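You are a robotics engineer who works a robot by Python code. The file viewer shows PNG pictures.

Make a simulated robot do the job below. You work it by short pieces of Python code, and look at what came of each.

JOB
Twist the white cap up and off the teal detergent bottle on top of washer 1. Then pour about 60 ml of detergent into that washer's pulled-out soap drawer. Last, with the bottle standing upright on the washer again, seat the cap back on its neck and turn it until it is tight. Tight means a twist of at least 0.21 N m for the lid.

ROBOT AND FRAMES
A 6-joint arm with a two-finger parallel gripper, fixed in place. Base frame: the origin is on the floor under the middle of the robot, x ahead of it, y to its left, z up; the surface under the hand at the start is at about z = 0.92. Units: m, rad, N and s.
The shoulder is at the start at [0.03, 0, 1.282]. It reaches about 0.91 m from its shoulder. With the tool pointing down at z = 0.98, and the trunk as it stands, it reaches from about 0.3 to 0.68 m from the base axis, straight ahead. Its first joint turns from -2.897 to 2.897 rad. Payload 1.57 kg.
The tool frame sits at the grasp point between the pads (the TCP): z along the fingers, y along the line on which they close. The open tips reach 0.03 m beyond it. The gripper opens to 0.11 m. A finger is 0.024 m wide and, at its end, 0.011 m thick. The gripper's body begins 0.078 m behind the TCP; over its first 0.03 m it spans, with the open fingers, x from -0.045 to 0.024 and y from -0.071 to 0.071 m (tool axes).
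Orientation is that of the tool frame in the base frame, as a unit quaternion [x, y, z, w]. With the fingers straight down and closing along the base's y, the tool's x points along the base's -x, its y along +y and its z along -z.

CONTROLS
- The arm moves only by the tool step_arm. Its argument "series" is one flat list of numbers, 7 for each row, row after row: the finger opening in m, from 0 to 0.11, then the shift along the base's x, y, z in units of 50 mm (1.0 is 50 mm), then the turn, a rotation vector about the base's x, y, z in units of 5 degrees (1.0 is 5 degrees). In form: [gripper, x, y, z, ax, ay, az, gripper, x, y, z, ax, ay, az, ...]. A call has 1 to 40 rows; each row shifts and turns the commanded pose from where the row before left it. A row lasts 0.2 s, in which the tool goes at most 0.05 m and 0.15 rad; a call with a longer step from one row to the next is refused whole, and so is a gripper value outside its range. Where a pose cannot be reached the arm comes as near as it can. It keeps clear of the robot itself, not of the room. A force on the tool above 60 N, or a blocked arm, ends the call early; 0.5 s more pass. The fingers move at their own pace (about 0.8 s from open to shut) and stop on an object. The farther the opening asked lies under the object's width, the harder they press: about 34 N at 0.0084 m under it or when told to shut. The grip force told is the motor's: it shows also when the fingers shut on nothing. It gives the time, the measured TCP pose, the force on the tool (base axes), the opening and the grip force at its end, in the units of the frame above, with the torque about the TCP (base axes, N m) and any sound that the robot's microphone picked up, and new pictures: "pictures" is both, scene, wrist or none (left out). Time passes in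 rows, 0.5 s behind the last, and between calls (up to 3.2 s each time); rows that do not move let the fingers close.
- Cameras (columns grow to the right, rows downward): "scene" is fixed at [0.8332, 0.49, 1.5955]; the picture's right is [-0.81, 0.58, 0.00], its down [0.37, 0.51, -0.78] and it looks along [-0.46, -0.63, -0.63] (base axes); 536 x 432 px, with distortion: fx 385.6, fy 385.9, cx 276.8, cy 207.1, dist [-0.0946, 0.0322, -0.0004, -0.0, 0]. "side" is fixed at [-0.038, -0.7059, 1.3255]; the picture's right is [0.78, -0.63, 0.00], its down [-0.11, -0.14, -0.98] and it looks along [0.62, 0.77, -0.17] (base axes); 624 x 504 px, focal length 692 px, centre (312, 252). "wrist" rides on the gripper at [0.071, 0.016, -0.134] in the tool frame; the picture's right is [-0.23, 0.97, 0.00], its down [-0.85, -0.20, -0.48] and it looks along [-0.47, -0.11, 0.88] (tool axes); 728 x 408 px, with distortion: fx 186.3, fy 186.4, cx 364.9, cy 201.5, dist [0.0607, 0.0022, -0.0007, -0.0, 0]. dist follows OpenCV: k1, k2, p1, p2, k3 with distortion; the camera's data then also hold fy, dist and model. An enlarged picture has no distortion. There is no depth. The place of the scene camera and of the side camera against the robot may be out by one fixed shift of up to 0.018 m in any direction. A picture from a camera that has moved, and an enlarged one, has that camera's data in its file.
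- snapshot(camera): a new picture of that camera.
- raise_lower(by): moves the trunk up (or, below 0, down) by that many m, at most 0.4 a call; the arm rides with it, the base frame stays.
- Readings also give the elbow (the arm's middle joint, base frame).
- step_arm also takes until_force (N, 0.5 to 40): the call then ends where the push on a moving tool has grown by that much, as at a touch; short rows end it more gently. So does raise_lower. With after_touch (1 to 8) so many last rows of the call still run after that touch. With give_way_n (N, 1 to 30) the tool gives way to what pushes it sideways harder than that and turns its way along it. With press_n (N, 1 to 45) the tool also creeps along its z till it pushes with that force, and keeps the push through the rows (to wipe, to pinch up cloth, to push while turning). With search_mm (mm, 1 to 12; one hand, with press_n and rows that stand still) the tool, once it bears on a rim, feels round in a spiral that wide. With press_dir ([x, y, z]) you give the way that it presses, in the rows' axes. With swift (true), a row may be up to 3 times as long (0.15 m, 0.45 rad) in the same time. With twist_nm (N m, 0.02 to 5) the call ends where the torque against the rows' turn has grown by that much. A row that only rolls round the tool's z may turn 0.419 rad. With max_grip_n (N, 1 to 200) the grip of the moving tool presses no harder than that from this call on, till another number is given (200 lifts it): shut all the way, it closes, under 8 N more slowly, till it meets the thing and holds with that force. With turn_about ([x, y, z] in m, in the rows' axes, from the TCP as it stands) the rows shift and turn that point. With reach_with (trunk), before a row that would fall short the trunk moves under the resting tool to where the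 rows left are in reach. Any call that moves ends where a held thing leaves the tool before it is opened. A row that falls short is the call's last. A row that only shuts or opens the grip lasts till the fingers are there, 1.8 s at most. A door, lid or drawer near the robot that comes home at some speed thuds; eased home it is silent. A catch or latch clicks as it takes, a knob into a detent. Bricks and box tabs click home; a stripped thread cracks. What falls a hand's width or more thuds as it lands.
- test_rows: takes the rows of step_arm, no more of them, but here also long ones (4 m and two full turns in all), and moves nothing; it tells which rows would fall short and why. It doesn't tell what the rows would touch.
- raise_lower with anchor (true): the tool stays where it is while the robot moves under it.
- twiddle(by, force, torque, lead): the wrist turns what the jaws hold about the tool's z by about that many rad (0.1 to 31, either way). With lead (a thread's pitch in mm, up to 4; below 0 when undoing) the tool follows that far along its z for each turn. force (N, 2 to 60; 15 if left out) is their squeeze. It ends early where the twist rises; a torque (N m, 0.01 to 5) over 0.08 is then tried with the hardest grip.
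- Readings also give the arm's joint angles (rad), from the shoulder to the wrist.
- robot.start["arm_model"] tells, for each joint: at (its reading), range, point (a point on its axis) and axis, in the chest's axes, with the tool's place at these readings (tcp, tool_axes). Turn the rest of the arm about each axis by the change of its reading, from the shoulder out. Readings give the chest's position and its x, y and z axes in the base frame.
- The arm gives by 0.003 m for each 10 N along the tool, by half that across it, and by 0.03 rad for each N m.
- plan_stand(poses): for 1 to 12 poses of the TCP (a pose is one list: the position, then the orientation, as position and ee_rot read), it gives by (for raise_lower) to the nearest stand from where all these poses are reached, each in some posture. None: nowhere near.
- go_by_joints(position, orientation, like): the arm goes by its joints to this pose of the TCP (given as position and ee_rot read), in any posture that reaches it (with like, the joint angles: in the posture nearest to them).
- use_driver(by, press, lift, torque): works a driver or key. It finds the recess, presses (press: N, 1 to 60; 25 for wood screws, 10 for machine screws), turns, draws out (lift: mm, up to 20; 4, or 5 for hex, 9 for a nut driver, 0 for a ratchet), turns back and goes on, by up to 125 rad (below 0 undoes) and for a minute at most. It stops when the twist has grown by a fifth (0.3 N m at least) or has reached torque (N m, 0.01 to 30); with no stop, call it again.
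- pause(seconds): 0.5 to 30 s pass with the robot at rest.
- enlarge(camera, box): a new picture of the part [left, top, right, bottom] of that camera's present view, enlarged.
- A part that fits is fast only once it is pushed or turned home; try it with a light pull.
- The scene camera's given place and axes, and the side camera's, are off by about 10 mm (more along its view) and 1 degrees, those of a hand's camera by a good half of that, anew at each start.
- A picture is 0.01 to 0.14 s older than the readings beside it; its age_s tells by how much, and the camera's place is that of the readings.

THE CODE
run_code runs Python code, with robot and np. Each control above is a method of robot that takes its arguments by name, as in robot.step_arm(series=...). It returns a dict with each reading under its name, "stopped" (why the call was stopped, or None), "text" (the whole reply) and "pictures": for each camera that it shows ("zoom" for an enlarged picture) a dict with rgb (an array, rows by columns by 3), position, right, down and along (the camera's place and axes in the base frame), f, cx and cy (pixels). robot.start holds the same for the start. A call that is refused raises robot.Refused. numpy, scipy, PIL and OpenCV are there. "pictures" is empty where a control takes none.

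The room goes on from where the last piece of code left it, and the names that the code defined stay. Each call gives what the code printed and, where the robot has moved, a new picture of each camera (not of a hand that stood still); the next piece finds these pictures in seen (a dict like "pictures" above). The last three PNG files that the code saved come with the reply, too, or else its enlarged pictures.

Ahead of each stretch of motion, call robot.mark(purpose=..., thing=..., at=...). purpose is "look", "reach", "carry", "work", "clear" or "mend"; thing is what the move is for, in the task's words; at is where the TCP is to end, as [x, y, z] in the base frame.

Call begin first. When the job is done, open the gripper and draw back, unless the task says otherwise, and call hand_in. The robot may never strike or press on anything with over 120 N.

Request:
begin()

```text
The code runs in /workdir/runs/start0.
time_s: 0.0
position: [0.2696, -0.2434, 1.3444]
ee_rot: [0.0, 1.0, 0.0, 0.0]
wrist_force: [0.0, -0.3, -1.0]
wrist_torque: [-0.01, -0.03, -0.01]
grip_width: 0.1098
gripper_force: 0.0
joint angles: [0.796, -0.033, 0.0, 1.841, -0.471, 1.59, -1.267]
elbow: [0.0466, -0.0163, 1.6249]
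trunk travel left (down, up): [-0.275, 0.315]
chest position: [0.0009, 0.0001, 1.2819]
chest axes: [[1.0, 0.0, 0.0], [0.0, 1.0, 0.0], [0.0, 0.0, 1.0]]
at 0 s; pictures: scene, wrist, side
```

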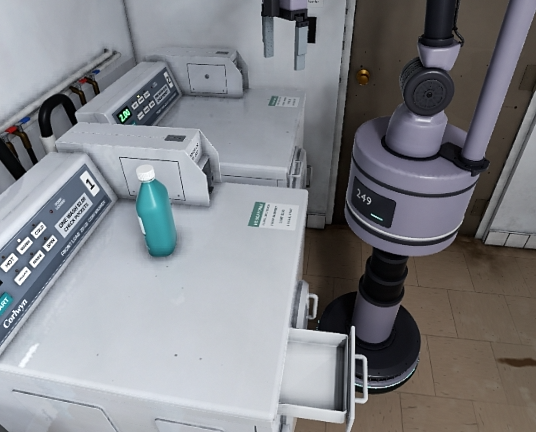

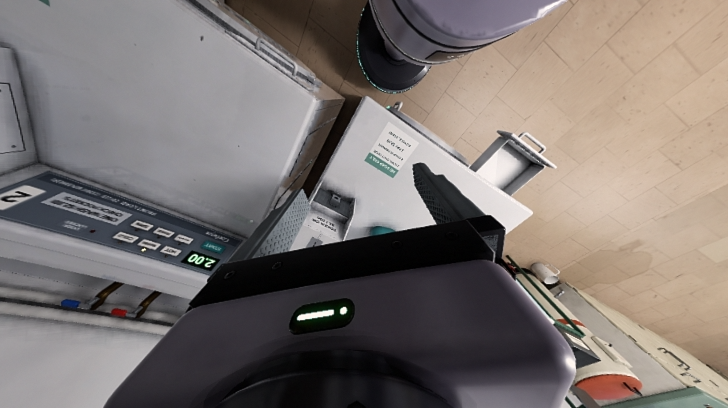

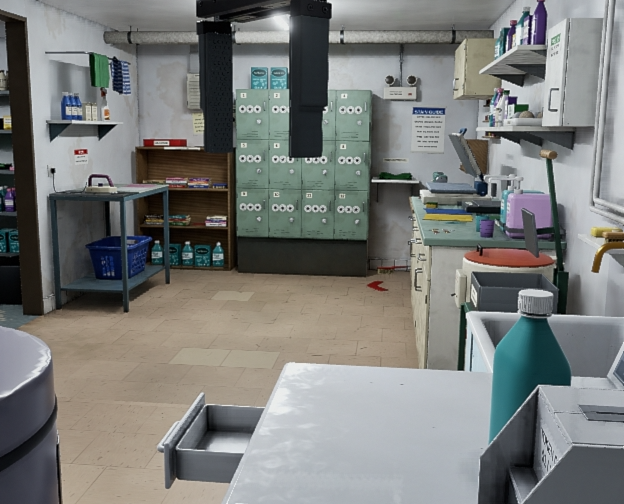

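```python
import json
print({k:v for k,v in robot.start.items() if k not in('pictures','text')})
for c,p in robot.start['pictures'].items():
    print(c,{k:v for k,v in p.items() if k!='rgb'})
a=robot.enlarge(camera='scene',box=[105,150,205,270])
b=robot.enlarge(camera='side',box=[470,275,600,450])
c=robot.enlarge(camera='scene',box=[260,300,390,432])
for z in (a,b,c): print({k:(v if k!='rgb' else v.shape) for k,v in z['pictures']['zoom'].items()})
```

```text
{'stopped': None, 'time_s': 0.0, 'position': [0.2696, -0.2434, 1.3444], 'ee_rot': [0.0, 1.0, 0.0, 0.0], 'wrist_force': [0.0, -0.3, -1.0], 'wrist_torque': [-0.01, -0.03, -0.01], 'grip_width': 0.1098, 'gripper_force': 0.0, 'joint angles': [0.796, -0.033, 0.0, 1.841, -0.471, 1.59, -1.267], 'elbow': [0.0466, -0.0163, 1.6249], 'trunk travel left (down, up)': [-0.275, 0.315], 'chest position': [0.0009, 0.0001, 1.2819], 'chest axes': [[1.0, 0.0, 0.0], [0.0, 1.0, 0.0], [0.0, 0.0, 1.0]], 'arm_model': {'at': [0.79535, -0.03246, 0.0, 1.84062, -0.47106, 1.59052, -1.26763], 'range': [[-2.86234, 2.86234], [-1.46608, 2.05949], [0.0, 0.0], [0.03491, 2.56563], [-2.86234, 2.86234], [-2.86234, 2.86234], [-3.00197, 3.00197]], 'point': [[0.03, 0.0, -0.1619], [0.03, 0.0, 0.0], [0.0277, 0.0024, 0.1029], [0.0478, -0.0181, 0.3442], [0.1227, -0.0946, 0.3559], [0.2693, -0.2441, 0.3052], [0.2694, -0.2441, 0.2352]], 'axis': [[0.0, 0.0, -1.0], [0.7141, 0.7, 0.0], [0.0, 0.0, 0.0], [0.7141, 0.7, 0.0], [0.6804, -0.6941, -0.2352], [0.8266, 0.259, -0.4996], [0.0006, 0.0003, -1.0]], 'slides': [False, False, False, False, False, False, False], 'tcp': [0.2695, -0.244, 0.0622], 'tool_axes': [[-1.0, -0.0003, -0.0006], [-0.0003, 1.0, 0.0003], [0.0006, 0.0003, -1.0]]}}
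scene {'position': array([0.8332, 0.49  , 1.5955]), 'right': array([-0.8111,  0.585 ,  0.    ]), 'down': array([ 0.3673,  0.5092, -0.7784]), 'along': array([-0.4553, -0.6313, -0.6278]), 'f': 385.6, 'cx': 276.8, 'cy': 207.1, 'fy': 385.9, 'dist': array([-0.0946,  0.0322, -0.0004, -0.    ,  0.    ]), 'model': 'radial', 'age_s': 0.071}
wrist {'position': array([ 0.1979, -0.2287,  1.4785]), 'right': array([2.259e-01, 9.741e-01, 5.000e-04]), 'down': array([ 0.855 , -0.1985,  0.4792]), 'along': array([ 0.4669, -0.1079, -0.8777]), 'f': 186.3, 'cx': 364.9, 'cy': 201.5, 'fy': 186.4, 'dist': array([ 0.0607,  0.0022, -0.0007, -0.    ,  0.    ]), 'model': 'radial', 'age_s': 0.023}
side {'position': array([-0.038 , -0.7059,  1.3255]), 'right': array([ 0.7781, -0.6281,  0.    ]), 'down': array([-0.1097, -0.1359, -0.9846]), 'along': array([ 0.6185,  0.7661, -0.1746]), 'f': 692.4, 'cx': 312.0, 'cy': 252.0, 'age_s': 0.091}
{'position': array([0.8332, 0.49  , 1.5955]), 'right': array([-0.8111,  0.585 ,  0.    ]), 'down': array([ 0.3673,  0.5092, -0.7784]), 'along': array([-0.4553, -0.6313, -0.6278]), 'f': 1367.2, 'cx': 706.5, 'cy': 206.2, 'age_s': 0.071, 'rgb': (434, 536, 3)}
{'position': array([-0.038 , -0.7059,  1.3255]), 'right': array([ 0.7781, -0.6281,  0.    ]), 'down': array([-0.1097, -0.1359, -0.9846]), 'along': array([ 0.6185,  0.7661, -0.1746]), 'f': 1994.0, 'cx': -274.6, 'cy': -66.2, 'age_s': 0.091, 'rgb': (504, 624, 3)}
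{'position': array([0.8332, 0.49  , 1.5955]), 'right': array([-0.8111,  0.585 ,  0.    ]), 'down': array([ 0.3673,  0.5092, -0.7784]), 'along': array([-0.4553, -0.6313, -0.6278]), 'f': 1194.8, 'cx': 112.5, 'cy': -289.6, 'age_s': 0.071, 'rgb': (434, 536, 3)}
at 0 s; pictures: 002_zoom.png, 003_zoom.png, 004_zoom.png
```

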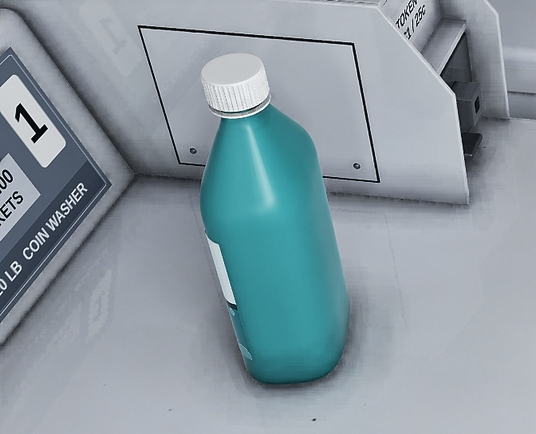

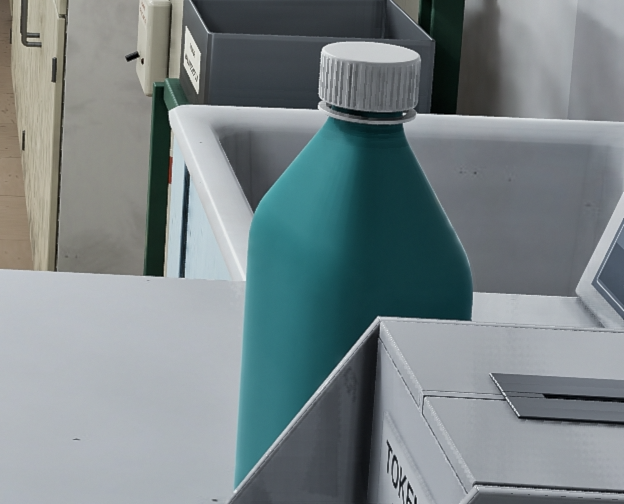

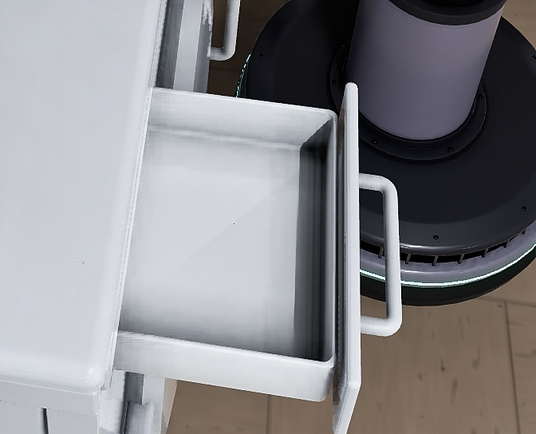

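```python
import cv2
from PIL import Image
from scipy.spatial.transform import Rotation as Rot
np.set_printoptions(precision=4,suppress=True)
def ray(p,u,v):
    if 'dist' in p and p['dist'] is not None:
        K=np.array([[p['f'],0,p['cx']],[0,p.get('fy',p['f']),p['cy']],[0,0,1.]])
        x,y=cv2.undistortPoints(np.array([[[u,v]]],float),K,np.array(p['dist'],float))[0,0]
    else:
        x=(u-p['cx'])/p['f'];y=(v-p['cy'])/p['f']
    d=np.array(p['along'])+x*np.array(p['right'])+y*np.array(p['down'])
    return np.array(p['position'],float),d/np.linalg.norm(d)
def proj(p,X):
    X=np.atleast_2d(X)-np.array(p['position'])
    c=np.stack([X@p['right'],X@p['down'],X@p['along']],1)
    K=np.array([[p['f'],0,p['cx']],[0,p.get('fy',p['f']),p['cy']],[0,0,1.]])
    d=np.array(p['dist'],float) if 'dist' in p else np.zeros(5)
    return cv2.projectPoints(c,np.zeros(3),np.zeros(3),K,d)[0][:,0]
def tri(*rs):
    A=np.zeros((3,3));b=np.zeros(3)
    for o,d in rs:
        M=np.eye(3)-np.outer(d,d);A+=M;b+=M@o
    X=np.linalg.solve(A,b)
    return X,[np.linalg.norm(np.cross(X-o,d)) for o,d in rs]
def onz(r,z):
    o,d=r;return o+d*(z-o[2])/d[2]
S0=robot.start['pictures']
za,zb,zc=[z['pictures']['zoom'] for z in (a,b,c)]
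print('cap top',tri(ray(za,232,69),ray(zb,370,52)))
print('neck ring',tri(ray(za,240,101),ray(zb,367,112)))
d=robot.enlarge(camera='side',box=[140,350,320,504]);zd=d['pictures']['zoom']
e=robot.enlarge(camera='wrist',box=[300,80,570,260]);ze=e['pictures']['zoom']
f=robot.enlarge(camera='scene',box=[50,100,320,300]);zf=f['pictures']['zoom']
```

```text
cap top (array([ 0.6577, -0.2561,  1.1354]), [np.float64(0.00306428094350327), np.float64(0.0030642809435031987)])
neck ring (array([ 0.6575, -0.2567,  1.1108]), [np.float64(0.002664779355657815), np.float64(0.002664779355657649)])
at 0 s; pictures: 005_zoom.png, 006_zoom.png, 007_zoom.png
```

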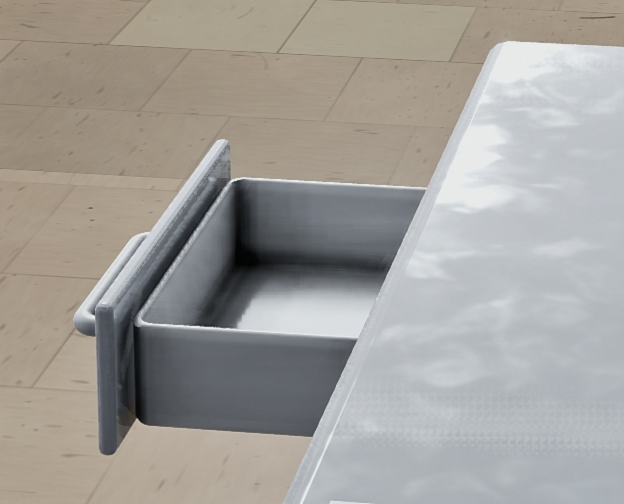

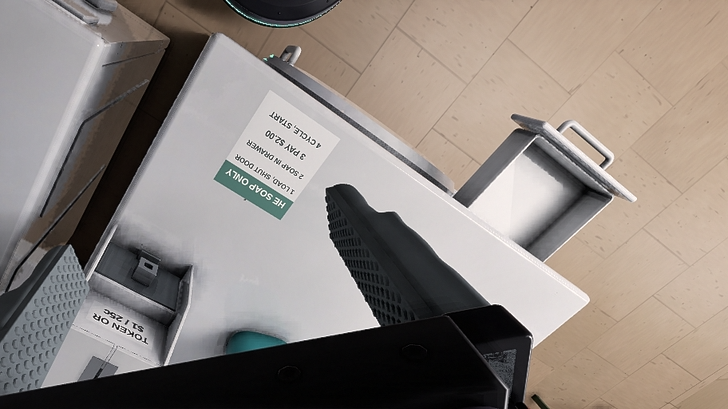

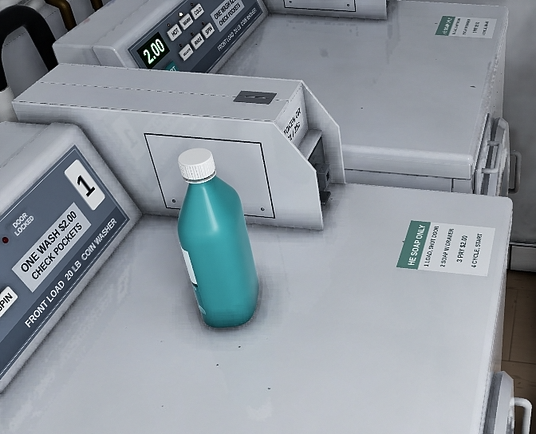

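```python
def show(n,*rs):
    X,e=tri(*rs);print(n,X,np.array(e));return X
show('panel A',ray(zc,351,85),ray(zd,104,308),ray(ze,513,117))
show('panel B',ray(zc,354,385),ray(zd,224,142),ray(ze,634,198))
show('panel A2',ray(zc,351,85),ray(zd,104,308))
show('panel B2',ray(zc,354,385),ray(zd,224,142))
show('tray A',ray(zc,335,113),ray(zd,138,322))
show('tray B',ray(zc,330,370),ray(zd,234,180))
show('tray floor B',ray(zc,295,350),ray(zd,240,266))
show('corner L',ray(zc,100,388),ray(zd,503,43),ray(ze,589,298))
show('corner L2',ray(zc,100,388),ray(zd,503,43))
show('corner R',ray(zf,511,198),ray(ze,218,35))
show('sticker1',ray(zf,411,220),ray(ze,214,180))
show('sticker2',ray(zf,397,267),ray(ze,280,220))
show('sticker3',ray(zf,495,228),ray(ze,269,90))
show('sticker4',ray(zf,488,277),ray(ze,339,141))
show('box top corner',ray(zf,273,121),ray(zb,379,319))
for z in (0.92,):
  for n,(p,u,v) in dict(boxfrontbottom=(za,469,204),boxrearbottom=(za,136,175),panel=(za,0,345),trayA=(zc,153,88),trayB=(zc,118,331),b1=(za,246,372),b2=(za,285,384),b3=(za,330,372),b4=(za,349,325)).items():
    print(n,onz(ray(p,u,v),z))
g=robot.enlarge(camera='scene',box=[120,195,195,265]);zg=g['pictures']['zoom']
h=robot.enlarge(camera='scene',box=[125,155,175,200]);zh=h['pictures']['zoom']
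i=robot.enlarge(camera='side',box=[500,280,570,335]);zi=i['pictures']['zoom']
```

```text
panel A [0.3961 0.1742 0.8469] [0.0108 0.0187 0.0208]
panel B [0.5477 0.3333 0.8572] [0.0009 0.0031 0.0032]
panel A2 [0.4065 0.1906 0.8579] [0.0021 0.0021]
panel B2 [0.5497 0.334  0.8592] [0.0007 0.0007]
tray A [0.4246 0.1945 0.8442] [0.0013 0.0013]
tray B [0.5475 0.3171 0.8429] [0.001 0.001]
tray floor B [0.5388 0.289  0.8052] [0.0056 0.0056]
corner L [0.6812 0.261  0.9033] [0.004  0.0058 0.0034]
corner L2 [0.6829 0.2625 0.9059] [0.0044 0.0044]
corner R [ 0.1985 -0.2261  0.895 ] [0.002 0.002]
sticker1 [ 0.3638 -0.2683  0.8996] [0.0002 0.0002]
sticker2 [ 0.4402 -0.1896  0.9008] [0.0012 0.0012]
sticker3 [ 0.2703 -0.1776  0.8988] [0.0015 0.0015]
sticker4 [ 0.3492 -0.0979  0.9008] [0.0011 0.0011]
box top corner [ 0.5211 -0.3551  1.0857] [0.0006 0.0006]
boxfrontbottom [ 0.4936 -0.3011  0.92  ]
boxrearbottom [ 0.6945 -0.4922  0.92  ]
panel [ 0.8343 -0.3528  0.92  ]
trayA [0.5497 0.1417 0.92  ]
trayB [0.6576 0.2517 0.92  ]
b1 [ 0.7045 -0.227   0.92  ]
b2 [ 0.6873 -0.2007  0.92  ]
b3 [ 0.6579 -0.1934  0.92  ]
b4 [ 0.628  -0.2288  0.92  ]
at 0 s; pictures: 008_zoom.png, 009_zoom.png, 010_zoom.png
```

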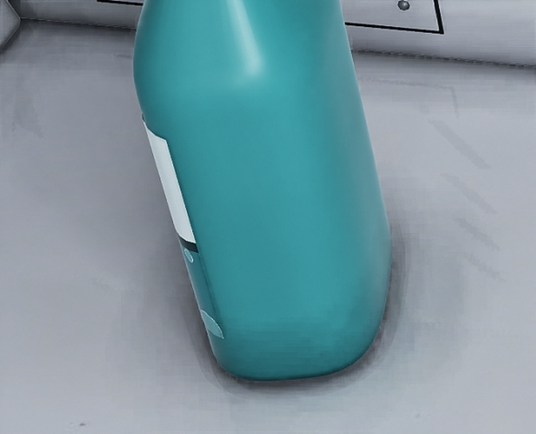

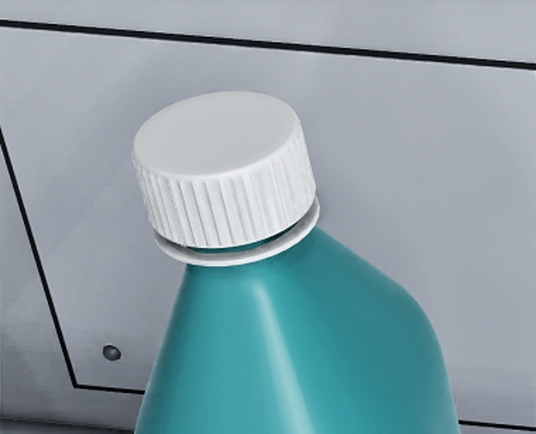

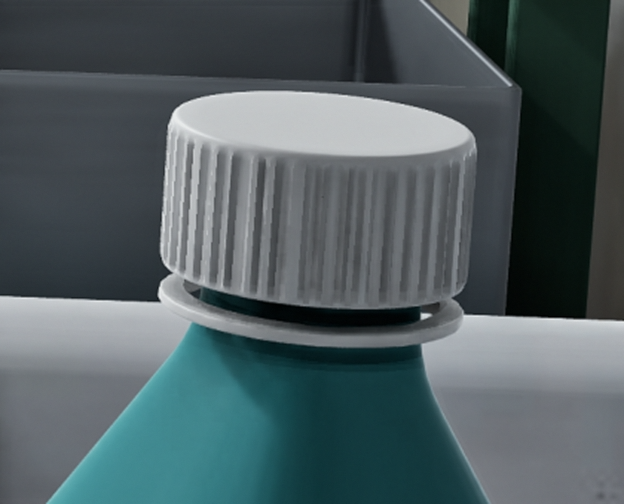

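```python
def overlay(p,pts,name,lines=None,scale=1):
    im=p['rgb'].copy()
    im=cv2.resize(im,None,fx=scale,fy=scale,interpolation=cv2.INTER_CUBIC)
    for q in proj(p,pts):
        cv2.circle(im,(int(round((q[0]+.5)*scale-.5)),int(round((q[1]+.5)*scale-.5))),1,(255,0,0),-1)
    Image.fromarray(im).save(name)
T=np.array([0.2696,-0.2434,1.3444])
pts=[T+[sx*0.012,sy*yy,-0.03] for sx in(-1,1) for sy in(-1,1) for yy in (0.055,0.066)]
p1=robot.enlarge(camera='scene',box=[245,10,325,80])['pictures']['zoom']
p2=robot.enlarge(camera='side',box=[185,60,345,180])['pictures']['zoom']
overlay(p1,pts,'o1.png',scale=2);overlay(p2,pts,'o2.png',scale=2)
for x,y in [(0.658,-0.256),(0.64,-0.25),(0.62,-0.24),(0.6,-0.235)]:
    print(x,y,robot.plan_stand(poses=[[x,y,1.135,0,1,0,0]])['text'])
```

```text
0.658 -0.256 by: None
0.64 -0.25 by: None
0.62 -0.24 by: None
0.6 -0.235 by: 0.1
at 0 s; pictures: scene, wrist, side, o1.png, o2.png
```

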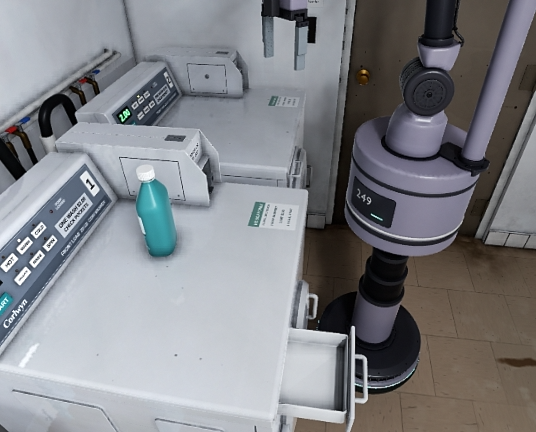

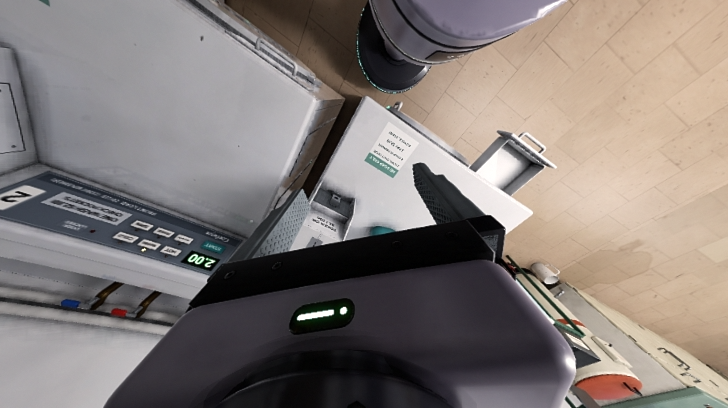

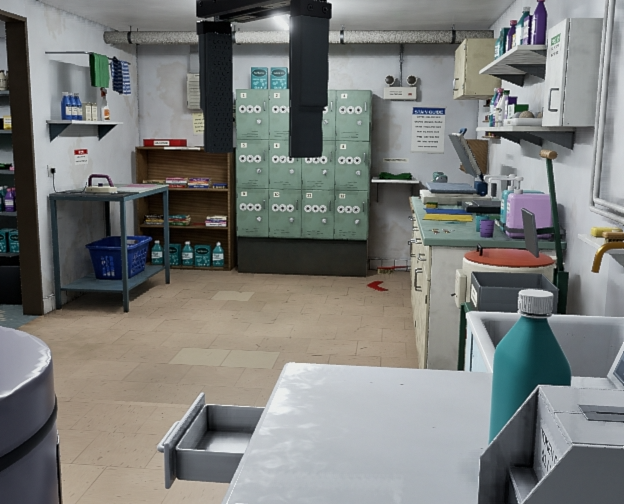

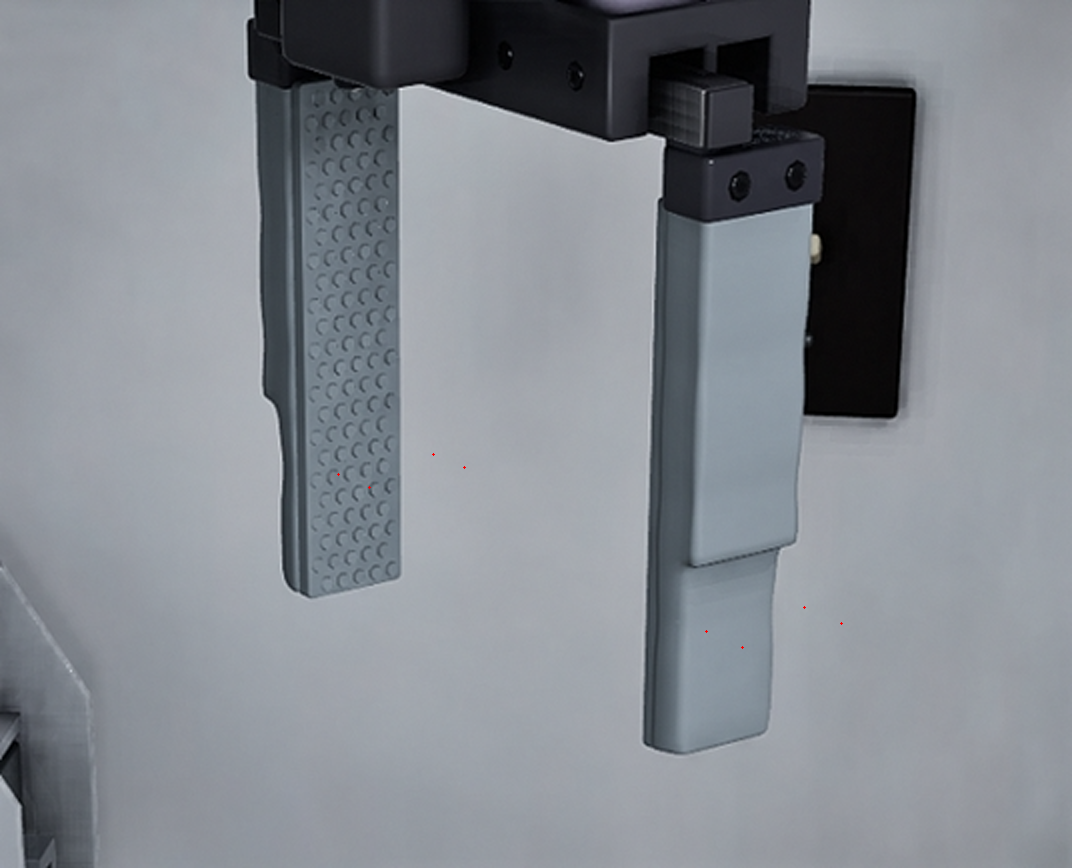

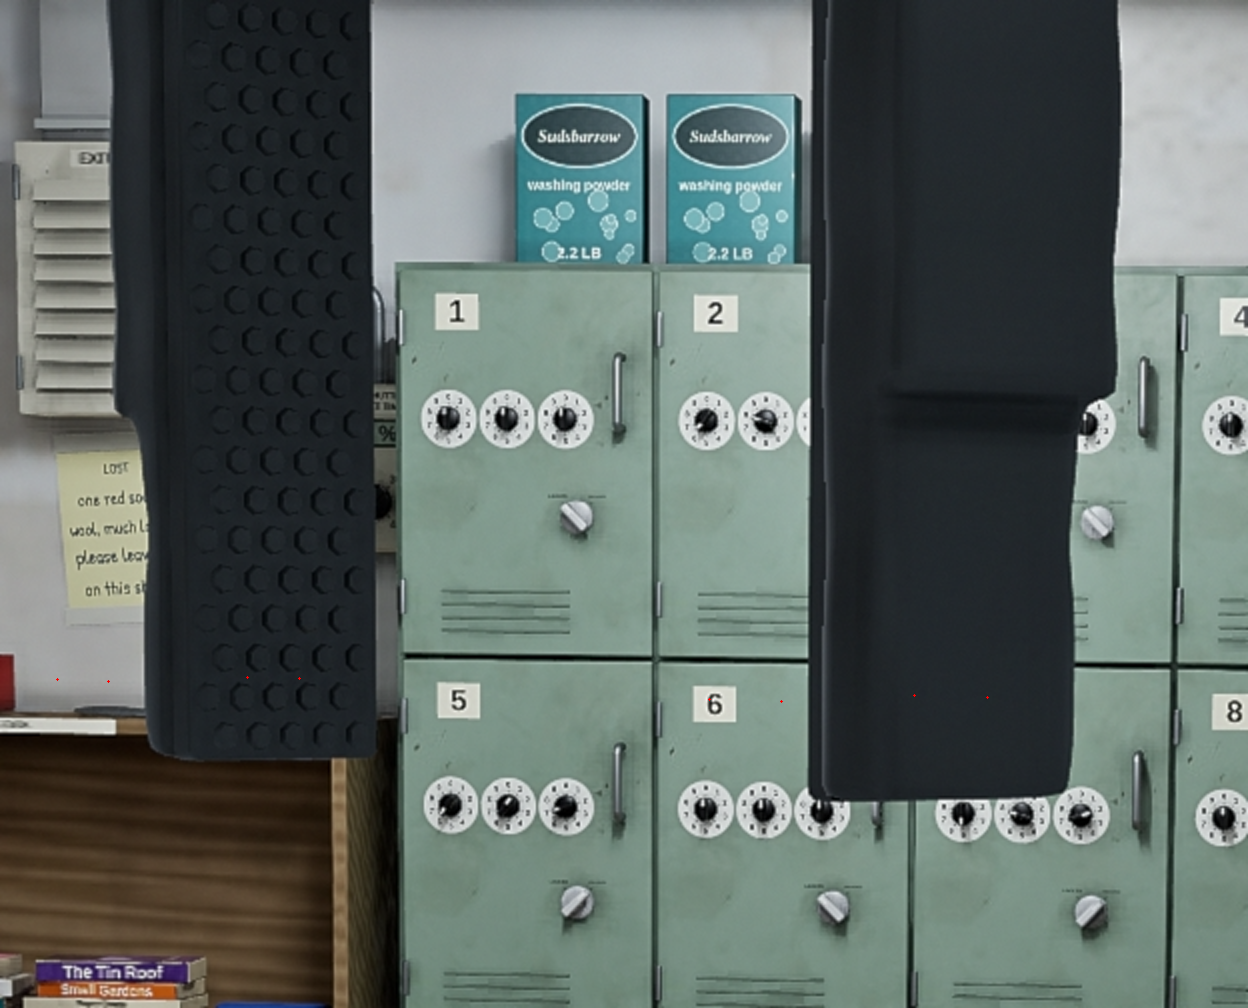

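```python
from scipy.optimize import least_squares
def corr(p,x):
    q=dict(p);R=Rot.from_rotvec(x[3:6]).as_matrix()
    q['position']=np.array(p['position'])+x[:3]
    for k in('right','down','along'): q[k]=R@np.array(p[k])
    return q
def tool_of(r): return np.array(r['position']),Rot.from_quat(r['ee_rot']).as_matrix()
def corrw(p,x):
    # correction in the camera's own axes
    q=dict(p);B=np.stack([p['right'],p['down'],p['along']],1)
    q['position']=np.array(p['position'])+B@x[:3]
    B2=B@Rot.from_rotvec(x[3:6]).as_matrix()
    q['right'],q['down'],q['along']=B2.T
    return q
h2=lambda U,V:((U+.5)/2-.5,(V+.5)/2-.5)
known=[('scene',p1,h2(310,597),T+[.012,-.055,-.03]),('scene',p1,h2(400,578),T+[-.012,-.055,-.03]),
('scene',p1,h2(645,744),T+[.012,.055,-.03]),('scene',p1,h2(680,756),T+[.012,.066,-.03]),('scene',p1,h2(772,732),T+[-.012,.066,-.03]),
('side',p2,h2(376,756),T+[.012,.055,-.03]),('side',p2,h2(145,758),T+[-.012,.066,-.03]),('side',p2,h2(809,798),T+[-.012,-.055,-.03]),('side',p2,h2(1072,798),T+[.012,-.066,-.03]),
('wrist',ze,(327,188),T+[-.012,.055,-.03])]
known=known[:-1]
free={'cap':([('scene',zh,(217,135)),('side',zi,(323,123))],None),
'pA':([('scene',zc,(351,85)),('side',zd,(104,308)),('wrist',ze,(513,117))][:2],None),
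'pB':([('scene',zc,(354,385)),('side',zd,(224,142))],None),
'tA':([('scene',zc,(335,113)),('side',zd,(138,322))],None),
'tB':([('scene',zc,(330,370)),('side',zd,(234,180))],None),
'box':([('scene',zf,(273,121)),('side',zb,(379,319))],None),
's1':([('scene',zf,(411,220)),('wrist',ze,(214,180))],'top'),
's2':([('scene',zf,(397,267)),('wrist',ze,(280,220))],'top'),
's3':([('scene',zf,(495,228)),('wrist',ze,(269,90))],'top'),
's4':([('scene',zf,(488,277)),('wrist',ze,(339,141))],'top'),
'cL':([('scene',zc,(100,385)),('side',zd,(503,43)),('wrist',ze,(587,298))],'edge'),
}
def C(cam,p,x=None):
    x=CX if x is None else x
    return corr(p,x[:6]) if cam=='scene' else corr(p,x[6:12]) if cam=='side' else corrw(p,x[12:18])
basef={'scene':385.6,'side':692.4,'wrist':186.3}
def solve(known,free,extra=None,x0=None):
    names=list(free)
    P0=[tri(*[ray(p,*uv) for c,p,uv in free[n][0]])[0] for n in names]
    def res(x):
        r=[]
        sh=x[18:21];zt=x[21]
        r+=list((x[0:3]-sh)/0.007)+list((x[6:9]-sh)/0.007)+list(sh/0.009)+list(x[3:6]/0.011)+list(x[9:12]/0.011)+list(x[12:15]/0.004)+list(x[15:18]/0.007)+[(zt-0.92)/0.004]
        for c,p,uv,X in known:
            r+=list((proj(C(c,p,x),X)[0]-uv)/p['f']*basef[c]/0.5)
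        for k,n in enumerate(names):
            X=x[22+3*k:25+3*k]
            for c,p,uv in free[n][0]:
                r+=list((proj(C(c,p,x),X)[0]-uv)/p['f']*basef[c]/(0.6 if free[n][1]!='edge' else 1.5))
            if free[n][1]=='top': r.append((X[2]-zt)/0.0005)
            if free[n][1]=='edge': r.append((X[2]-zt+0.002)/0.002)
        if extra: r+=extra(x,{n:x[22+3*k:25+3*k] for k,n in enumerate(names)})
        return np.array(r)
    s=least_squares(res,np.concatenate([np.zeros(21),[0.92]]+P0),x_scale=0.01)
    return s,{n:s.x[22+3*k:25+3*k] for k,n in enumerate(names)}
ex=lambda x,P:[(P['pA'][2]-P['pB'][2])/0.001,(P['tA'][2]-P['tB'][2])/0.001]
s,P=solve(known,free,ex);CX=s.x[:22]
print(s.cost,CX);
for n in P: print(n,P[n])
print(np.round(s.fun,1))
```

```text
15.294189444751703 [-0.0035 -0.0013  0.018  -0.0045 -0.0023 -0.0124 -0.0097  0.002   0.0095
 -0.0058 -0.0068 -0.0005  0.0001 -0.0018 -0.0045  0.003   0.005   0.0032
 -0.0051  0.0003  0.0106  0.9206]
cap [ 0.6432 -0.2624  1.1509]
pA [0.3971 0.1871 0.8675]
pB [0.5423 0.3309 0.8676]
tA [0.4157 0.1909 0.8531]
tB [0.54   0.3137 0.8524]
box [ 0.5043 -0.3609  1.1013]
s1 [ 0.3539 -0.2637  0.9207]
s2 [ 0.4294 -0.1875  0.9207]
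s3 [ 0.2627 -0.1739  0.9206]
s4 [ 0.3403 -0.0966  0.9206]
cL [0.6735 0.2566 0.9173]
[ 0.2 -0.2  1.1 -0.7  0.2 -0.1 -0.6  0.   1.2 -0.4 -0.2 -1.1 -0.5 -0.6
 -0.   0.  -0.4 -1.1  0.4  0.7  0.5  0.2 -0.3 -0.1  0.4 -0.7 -0.5 -0.1
 -0.3  0.6  0.7  0.1  1.3  0.3 -0.7 -0.2 -1.6 -0.   1.1 -0.1 -0.7 -0.6
 -0.4  0.3  0.5 -0.2  0.4  0.  -0.7  0.1 -0.7 -0.1 -0.   0.4 -0.   0.5
  0.9 -0.4  0.9 -0.5  0.7  0.5  0.3 -0.2  0.2  0.8 -0.5  0.   0.2  0.1
  0.3 -0.3  0.   0.1  0.2 -0.  -0.1  0.1 -0.  -0.9 -0.3  0.6 -0.7 -0.1
 -1.  -0.4 -1.3 -0.2  0.6  1.2 -0.7 -0.1  0.7]
at 0 s; pictures: none, as the robot has not moved
```

```python
from scipy.spatial import ConvexHull
def sect(a,b,n,N=72):
    t=np.linspace(0,2*np.pi,N,endpoint=False)
    return np.stack([a*np.sign(np.cos(t))*abs(np.cos(t))**(2/n),b*np.sign(np.sin(t))*abs(np.sin(t))**(2/n)],1)
def body(c,yaw,a,b,n,z0,z1):
    s=sect(a,b,n)@np.array([[np.cos(yaw),np.sin(yaw)],[-np.sin(yaw),np.cos(yaw)]])+c
    return np.vstack([np.c_[s,np.full(len(s),z)] for z in (z0,z1)])
def sd(p,X,uv):
    H=ConvexHull(proj(p,X));return (np.array(uv,float)@H.equations[:,:2].T+H.equations[:,2]).max(1)
A,Bc,G=C('scene',za),C('side',zb),C('scene',zg)
ptsG=[(143,120),(165,200),(190,280),(208,335),(240,377),(280,381),(320,377),(350,367),(372,345),(385,305),(390,260),(378,180),(362,100)]
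ptsB=[(246,280),(242,350),(238,420),(236,470),(472,290),(472,315)]
def res(x):
    X=body(x[:2],x[2],x[3],x[4],x[5],0.924,1.075)
    return np.r_[sd(G,X,ptsG)/G['f']*0.95/0.0005,sd(Bc,X,ptsB)/Bc['f']*0.85/0.0005,(x[:2]-P['cap'][:2])/0.001,(x[5]-3.5)/2]
for y0 in (0.9,1.5,2.2):
    s=least_squares(res,[0.643,-0.262,y0,0.047,0.03,3.5],x_scale=[.01,.01,.3,.01,.01,1]);print(s.cost,s.x,np.degrees(s.x[2]))
I=C('side',zi);Hh=C('scene',zh)
dist=(P['cap']-I['position'])@I['along']
print('cap dia',309/I['f']*dist*np.cos(np.radians(17)))
def onaxis(p,u,v,c):
    o,d=ray(p,u,v);t=((c[:2]-o[:2])@d[:2])/(d[:2]@d[:2]);return o+t*d
for n,p,uv in [('captop',I,(323,123)),('capbot',I,(314,270)),('ring',I,(311,305)),('shoulder',Bc,(360,250))]:
    print(n,onaxis(p,*uv,P['cap']))
s=least_squares(res,[0.643,-0.262,1.2,0.047,0.03,3.5],x_scale=[.01,.01,.3,.01,.01,1]);x=s.x
X=body(x[:2],x[2],x[3],x[4],x[5],0.924,1.075)
overlay(A,X,'o1.png');overlay(Bc,X,'o2.png')
```

```text
7.86254044883865 [ 0.6441 -0.2618  1.0229  0.0499  0.0341  3.8089] 58.60933528191291
7.862540448817114 [ 0.6441 -0.2618  1.0229  0.0499  0.0341  3.8089] 58.609334295493944
code6:4: RuntimeWarning: divide by zero encountered in power
  return np.stack([a*np.sign(np.cos(t))*abs(np.cos(t))**(2/n),b*np.sign(np.sin(t))*abs(np.sin(t))**(2/n)],1)
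code6:4: RuntimeWarning: invalid value encountered in multiply
  return np.stack([a*np.sign(np.cos(t))*abs(np.cos(t))**(2/n),b*np.sign(np.sin(t))*abs(np.sin(t))**(2/n)],1)
Traceback (most recent call last):
  File "code6", line 17, in <module>
    s=least_squares(res,[0.643,-0.262,y0,0.047,0.03,3.5],x_scale=[.01,.01,.3,.01,.01,1]);print(s.cost,s.x,np.degrees(s.x[2]))
  File "code6", line 15, in res
    return np.r_[sd(G,X,ptsG)/G['f']*0.95/0.0005,sd(Bc,X,ptsB)/Bc['f']*0.85/0.0005,(x[:2]-P['cap'][:2])/0.001,(x[5]-3.5)/2]
                 ~~^^^^^^^^^^
  File "code6", line 9, in sd
    H=ConvexHull(proj(p,X));return (np.array(uv,float)@H.equations[:,:2].T+H.equations[:,2]).max(1)
ValueError: Points cannot contain NaN
at 0 s; pictures: none, as the robot has not moved
```

```python
I=C('side',zi);Hh=C('scene',zh)
dist=(P['cap']-I['position'])@I['along']
print('cap dia',309/I['f']*dist*np.cos(np.radians(17)))
def onaxis(p,u,v,c):
    o,d=ray(p,u,v);t=((c[:2]-o[:2])@d[:2])/(d[:2]@d[:2]);return o+t*d
for n,p,uv in [('captop',I,(323,123)),('capbot',I,(314,270)),('ring',I,(311,305)),('shoulder',Bc,(360,250))]:
    print(n,onaxis(p,*uv,P['cap']))
x=np.array([0.6441,-0.2618,1.0229,0.0499,0.0341,3.8089])
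X=body(x[:2],x[2],x[3],x[4],x[5],0.924,1.075)
overlay(A,X,'o1.png');overlay(Bc,X,'o2.png')
r=robot.pause(seconds=3);print(r['text'])
r=robot.pause(seconds=3);print(r['wrist_force'],r['wrist_torque'])
```

```text
cap dia 0.038219371947455415
captop [ 0.6434 -0.2626  1.1512]
capbot [ 0.6434 -0.2627  1.1316]
ring [ 0.6434 -0.2627  1.1269]
shoulder [ 0.6438 -0.2633  1.0685]
time_s: 3.0
position: [0.2696, -0.2435, 1.3444]
ee_rot: [0.0, 1.0, 0.0, 0.0]
wrist_force: [-0.4, 0.7, 0.3]
mean force: [-0.04, 0.14, 0.08]
wrist_torque: [0.01, -0.01, 0.03]
grip_width: 0.1098
gripper_force: 0.0
joint angles: [0.796, -0.033, 0.0, 1.841, -0.471, 1.59, -1.267]
elbow: [0.0466, -0.0163, 1.6249]
trunk travel left (down, up): [-0.275, 0.315]
chest position: [0.0009, 0.0001, 1.2819]
chest axes: [[1.0, 0.0, 0.0], [0.0, 1.0, 0.0], [0.0, 0.0, 1.0]]
[-0.4, -0.4, 0.4] [0.0, -0.01, 0.02]
at 6 s; pictures: scene, wrist, side, o1.png, o2.png
```

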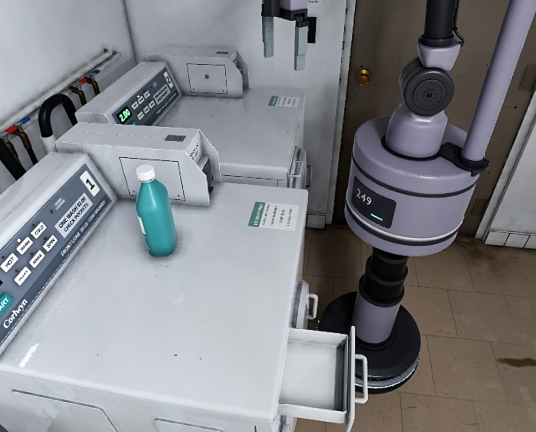

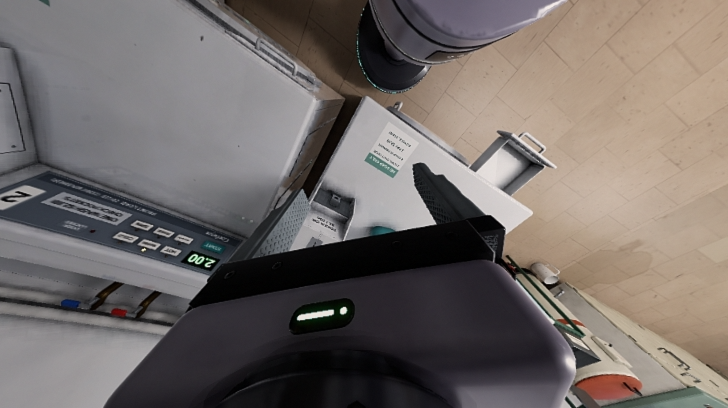

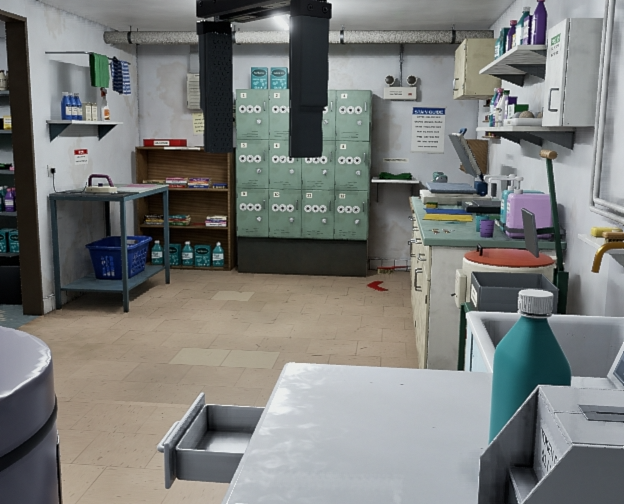

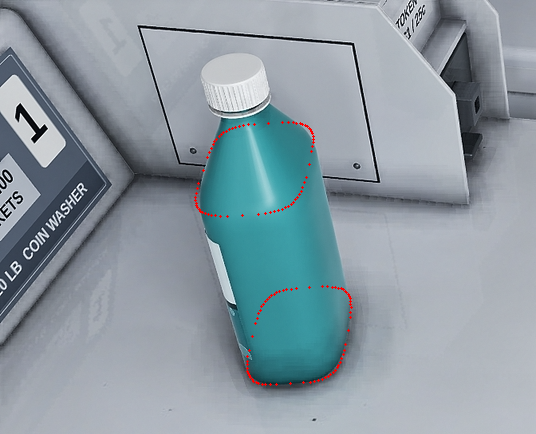

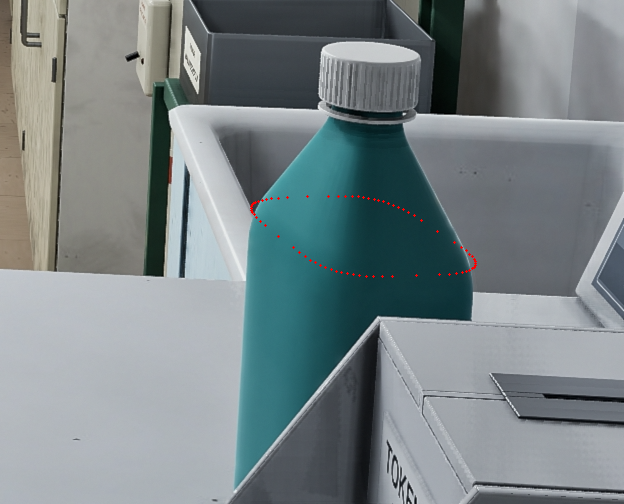

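```python
AM=robot.start['arm_model']
q0=np.array(AM['at']);AX=np.array(AM['axis']);PT=np.array(AM['point']);RG=np.array(AM['range'])
def fk(q,chest=(0.0009,0.0001,1.2819),full=False):
    R=np.eye(3);t=np.zeros(3);pts=[]
    for i in range(7):
        pts.append(R@PT[i]+t+chest)
        if i==2: continue
        Ri=Rot.from_rotvec(AX[i]/np.linalg.norm(AX[i])*(q[i]-q0[i])).as_matrix()
        t=t+R@(PT[i]-Ri@PT[i]);R=R@Ri
    p=R@np.array(AM['tcp'])+t+chest;Rt=R@np.array(AM['tool_axes']).T
    return (p,Rt,pts) if full else (p,Rt)
def ik(p,R,qi,chest=(0.0009,0.0001,1.2819)):
    idx=[0,1,3,4,5,6]
    def res(x):
        q=np.zeros(7);q[idx]=x;pp,RR=fk(q,chest)
        return np.r_[pp-p,0.3*Rot.from_matrix(RR@R.T).as_rotvec()]
    s=least_squares(res,np.array(qi)[idx]);q=np.zeros(7);q[idx]=s.x
    return q,np.linalg.norm(s.fun)
RD=np.diag([-1.,1,-1])
Rz=lambda d:Rot.from_euler('z',d,degrees=True).as_matrix()
def Rax(ax,d): ax=np.array(ax,float);return Rot.from_rotvec(ax/np.linalg.norm(ax)*np.radians(d)).as_matrix()
az=lambda d:np.array([np.cos(np.radians(d)),np.sin(np.radians(d)),0])
ZU=np.array([0,0,1.])
def rows_from(poses,start):
    # poses: list of (g,p,R)
    p0,R0=start;out=[]
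    for g,p,R in poses:
        out+= [float(g)]+list((np.array(p)-p0)/0.05)+list(np.degrees(Rot.from_matrix(R@R0.T).as_rotvec())/5)
        p0,R0=np.array(p),R
    return [float(v) for v in out]
from scipy.interpolate import PchipInterpolator
def path(start,way,g0,vmax=0.03,wmax=0.11,n=None):
    # smooth path through waypoints (g,p,R), eased at both ends
    ps=[start[0]]+[np.array(w[1],float) for w in way];Rs=[start[1]]+[w[2] for w in way];gs=[g0]+[w[0] for w in way]
    rv=[Rot.from_matrix(Rs[i+1]@Rs[i].T).as_rotvec() for i in range(len(way))]
    L=np.r_[0,np.cumsum([max(np.linalg.norm(ps[i+1]-ps[i])/vmax,np.linalg.norm(rv[i])/wmax,0.3) for i in range(len(way))])]
    if n is None: n=int(np.ceil(L[-1]))+3
    v=np.minimum(1,np.minimum(np.arange(n)+1,n-np.arange(n))/3.5);s=np.cumsum(v)/v.sum()*L[-1]
    f=PchipInterpolator(L,np.array(ps));out=[]
    for si in s:
        k=min(np.searchsorted(L,si-1e-9)-1,len(way)-1);k=max(k,0);t=(si-L[k])/(L[k+1]-L[k])
        out.append((gs[k+1] if gs[k+1]==gs[k] else gs[k]+(gs[k+1]-gs[k])*t,f(si),Rot.from_rotvec(rv[k]*t).as_matrix()@Rs[k]))
    return out
def jtrace(poses,q,step=3):
    for k,(g,p,R) in enumerate(poses):
        q,e=ik(p,R,q,CH)
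        if k%step==0 or k==len(poses)-1: print(k,p,np.round(q,2),round(e,4))
    return q
CH=np.array([0.0009,0.0001,1.2819])
cap=np.array([0.6435,-0.2622,1.151]);q=q0
for yaw in (-23,-113,-203):
    Rg=Rax(az(67),-15)@Rz(yaw)@RD
    pg=cap-[0,0,0.010]-Rg[:,2]*0.021
    print(yaw,Rg[:,2],pg,ik(pg,Rg,q0+[0,0,0,0,0,0,np.radians(-yaw)]))
for yaw in (0,-90,-180,-220):
    print(yaw,ik([0.552,-0.1,1.163],Rz(yaw)@RD,q0+[0,0,0,0,0,0,np.radians(-yaw)]))
```

```text
-23 [ 0.2382 -0.1011 -0.9659] [ 0.6385 -0.2601  1.1613] (array([ 0.4051,  0.8826,  0.    ,  1.0426, -0.3022,  1.1184, -0.3076]), np.float64(2.744171689745739e-08))
-113 [ 0.2382 -0.1011 -0.9659] [ 0.6385 -0.2601  1.1613] (array([ 0.405 ,  0.8824,  0.    ,  1.043 , -0.3022,  1.1181,  1.2633]), np.float64(2.7305168249623388e-08))
-203 [ 0.2382 -0.1011 -0.9659] [ 0.6385 -0.2601  1.1613] (array([ 0.4049,  0.8826,  0.    ,  1.0426, -0.3023,  1.1184,  2.8341]), np.float64(2.7494139106714927e-08))
0 (array([ 0.1899,  0.6538,  0.    ,  1.4383, -0.3409,  1.2338, -0.5309]), np.float64(3.024566909706918e-09))
-90 (array([ 0.1899,  0.6536,  0.    ,  1.4386, -0.3409,  1.2337,  1.04  ]), np.float64(3.0151175917261767e-09))
-180 (array([ 0.1898,  0.6537,  0.    ,  1.4385, -0.3409,  1.2338,  2.6108]), np.float64(3.03008403240403e-09))
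-220 (array([ 0.1898,  0.6538,  0.    ,  1.4383, -0.3409,  1.2339,  3.3089]), np.float64(3.0374964308422766e-09))
at 6 s; pictures: none, as the robot has not moved
```

```python
CMD=[np.array([0.2696,-0.2434,1.3444]),RD.copy()];GR=0.11;LAST=None;LOG=[]
def brief(r):
    print('\n'.join(l for l in r['text'].split('\n') if not l.startswith(('chest axes','elbow','trunk travel'))))
def run(poses,test=False,quiet=False,**kw):
    global CMD,GR,LAST,CH
    ser=rows_from(poses,CMD)
    if test:
        print(robot.test_rows(series=ser)['text']);return
    r=robot.step_arm(series=ser,**kw);LAST=r;LOG.append(r)
    CH=np.array(r['chest position'])
    p,R=tool_of(r)
    e=np.linalg.norm(p-poses[-1][1]);ea=np.degrees(Rot.from_matrix(R@poses[-1][2].T).magnitude())
    if r['stopped'] or 'press_n' in kw or e>0.004: CMD=[p,R]
    else: CMD=[np.array(poses[-1][1],float),poses[-1][2]]
    GR=poses[-1][0]
    if not quiet: brief(r);print('stopped',r['stopped'],'err',p-poses[-1][1],round(ea,2))
    return r
Rg=Rax(az(67),-15)@Rz(-23)@RD
pg=cap-[0,0,0.009]-Rg[:,2]*0.021
pre=pg-Rg[:,2]*0.035
ps=path(CMD,[(0.07,[0.56,-0.252,1.265],Rax(az(67),-13)@Rz(-20)@RD),(0.07,pre,Rg)],GR,vmax=0.035)
run(ps+[(0.07,pg,Rg)],test=True)
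robot.mark(purpose='reach',thing='white cap of the detergent bottle',at=list(map(float,pg)))
r=run(ps)
def zoom(cam,X,half=0.06,r=None):
    p=C(cam,S0[cam]) if cam!='wrist' else C(cam,robot.snapshot(camera='wrist')['pictures']['wrist'])
    uv=proj(p,X)[0];d=(np.array(X)-p['position'])@p['along'];hw=max(half*p['f']/d,p['rgb'].shape[0]/12.)
    H,W=p['rgb'].shape[:2]
    box=[max(0,uv[0]-hw*W/H),max(0,uv[1]-hw),min(W,uv[0]+hw*W/H),min(H,uv[1]+hw)]
    return robot.enlarge(camera=cam,box=[int(round(v)) for v in box])['pictures']['zoom']
def tips(r,g=None):
    p,R=tool_of(r);g=r['grip_width'] if g is None else g
    return [p+R@[sx*0.012,sy*yy,0.03] for sx in(-1,1) for sy in(-1,1) for yy in (g/2,g/2+0.011)]
def ring(c,rad,z,N=24):
    t=np.linspace(0,2*np.pi,N,endpoint=False);return np.c_[c[0]+rad*np.cos(t),c[1]+rad*np.sin(t),np.full(N,z)]
Z1={c:zoom(c,cap+[0,0,0.015]) for c in('scene','side','wrist')}
for c in Z1: overlay(C(c,Z1[c]),np.vstack([tips(r),ring(cap,0.019,1.151)]),f'o_{c}.png',scale=2)
r1=r
```

```text
every row is in reach
time_s: 9.5
position: [0.6308, -0.2565, 1.1949]
ee_rot: [0.198, 0.972, -0.025, 0.126]
wrist_force: [0.3, -0.2, -0.4]
wrist_torque: [-0.03, 0.04, -0.04]
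grip_width: 0.0698
gripper_force: 0.1
joint angles: [0.405, 0.829, 0.0, 1.033, -0.326, 1.199, -0.332]
joints allow a turn about the tool's z of: [3.316, -2.618]
chest position: [0.0006, 0.0001, 1.2819]
stopped None err [ 0.0006  0.     -0.0012] 0.25
at 9 s; pictures: scene, wrist, side, o_scene.png, o_side.png, o_wrist.png
```

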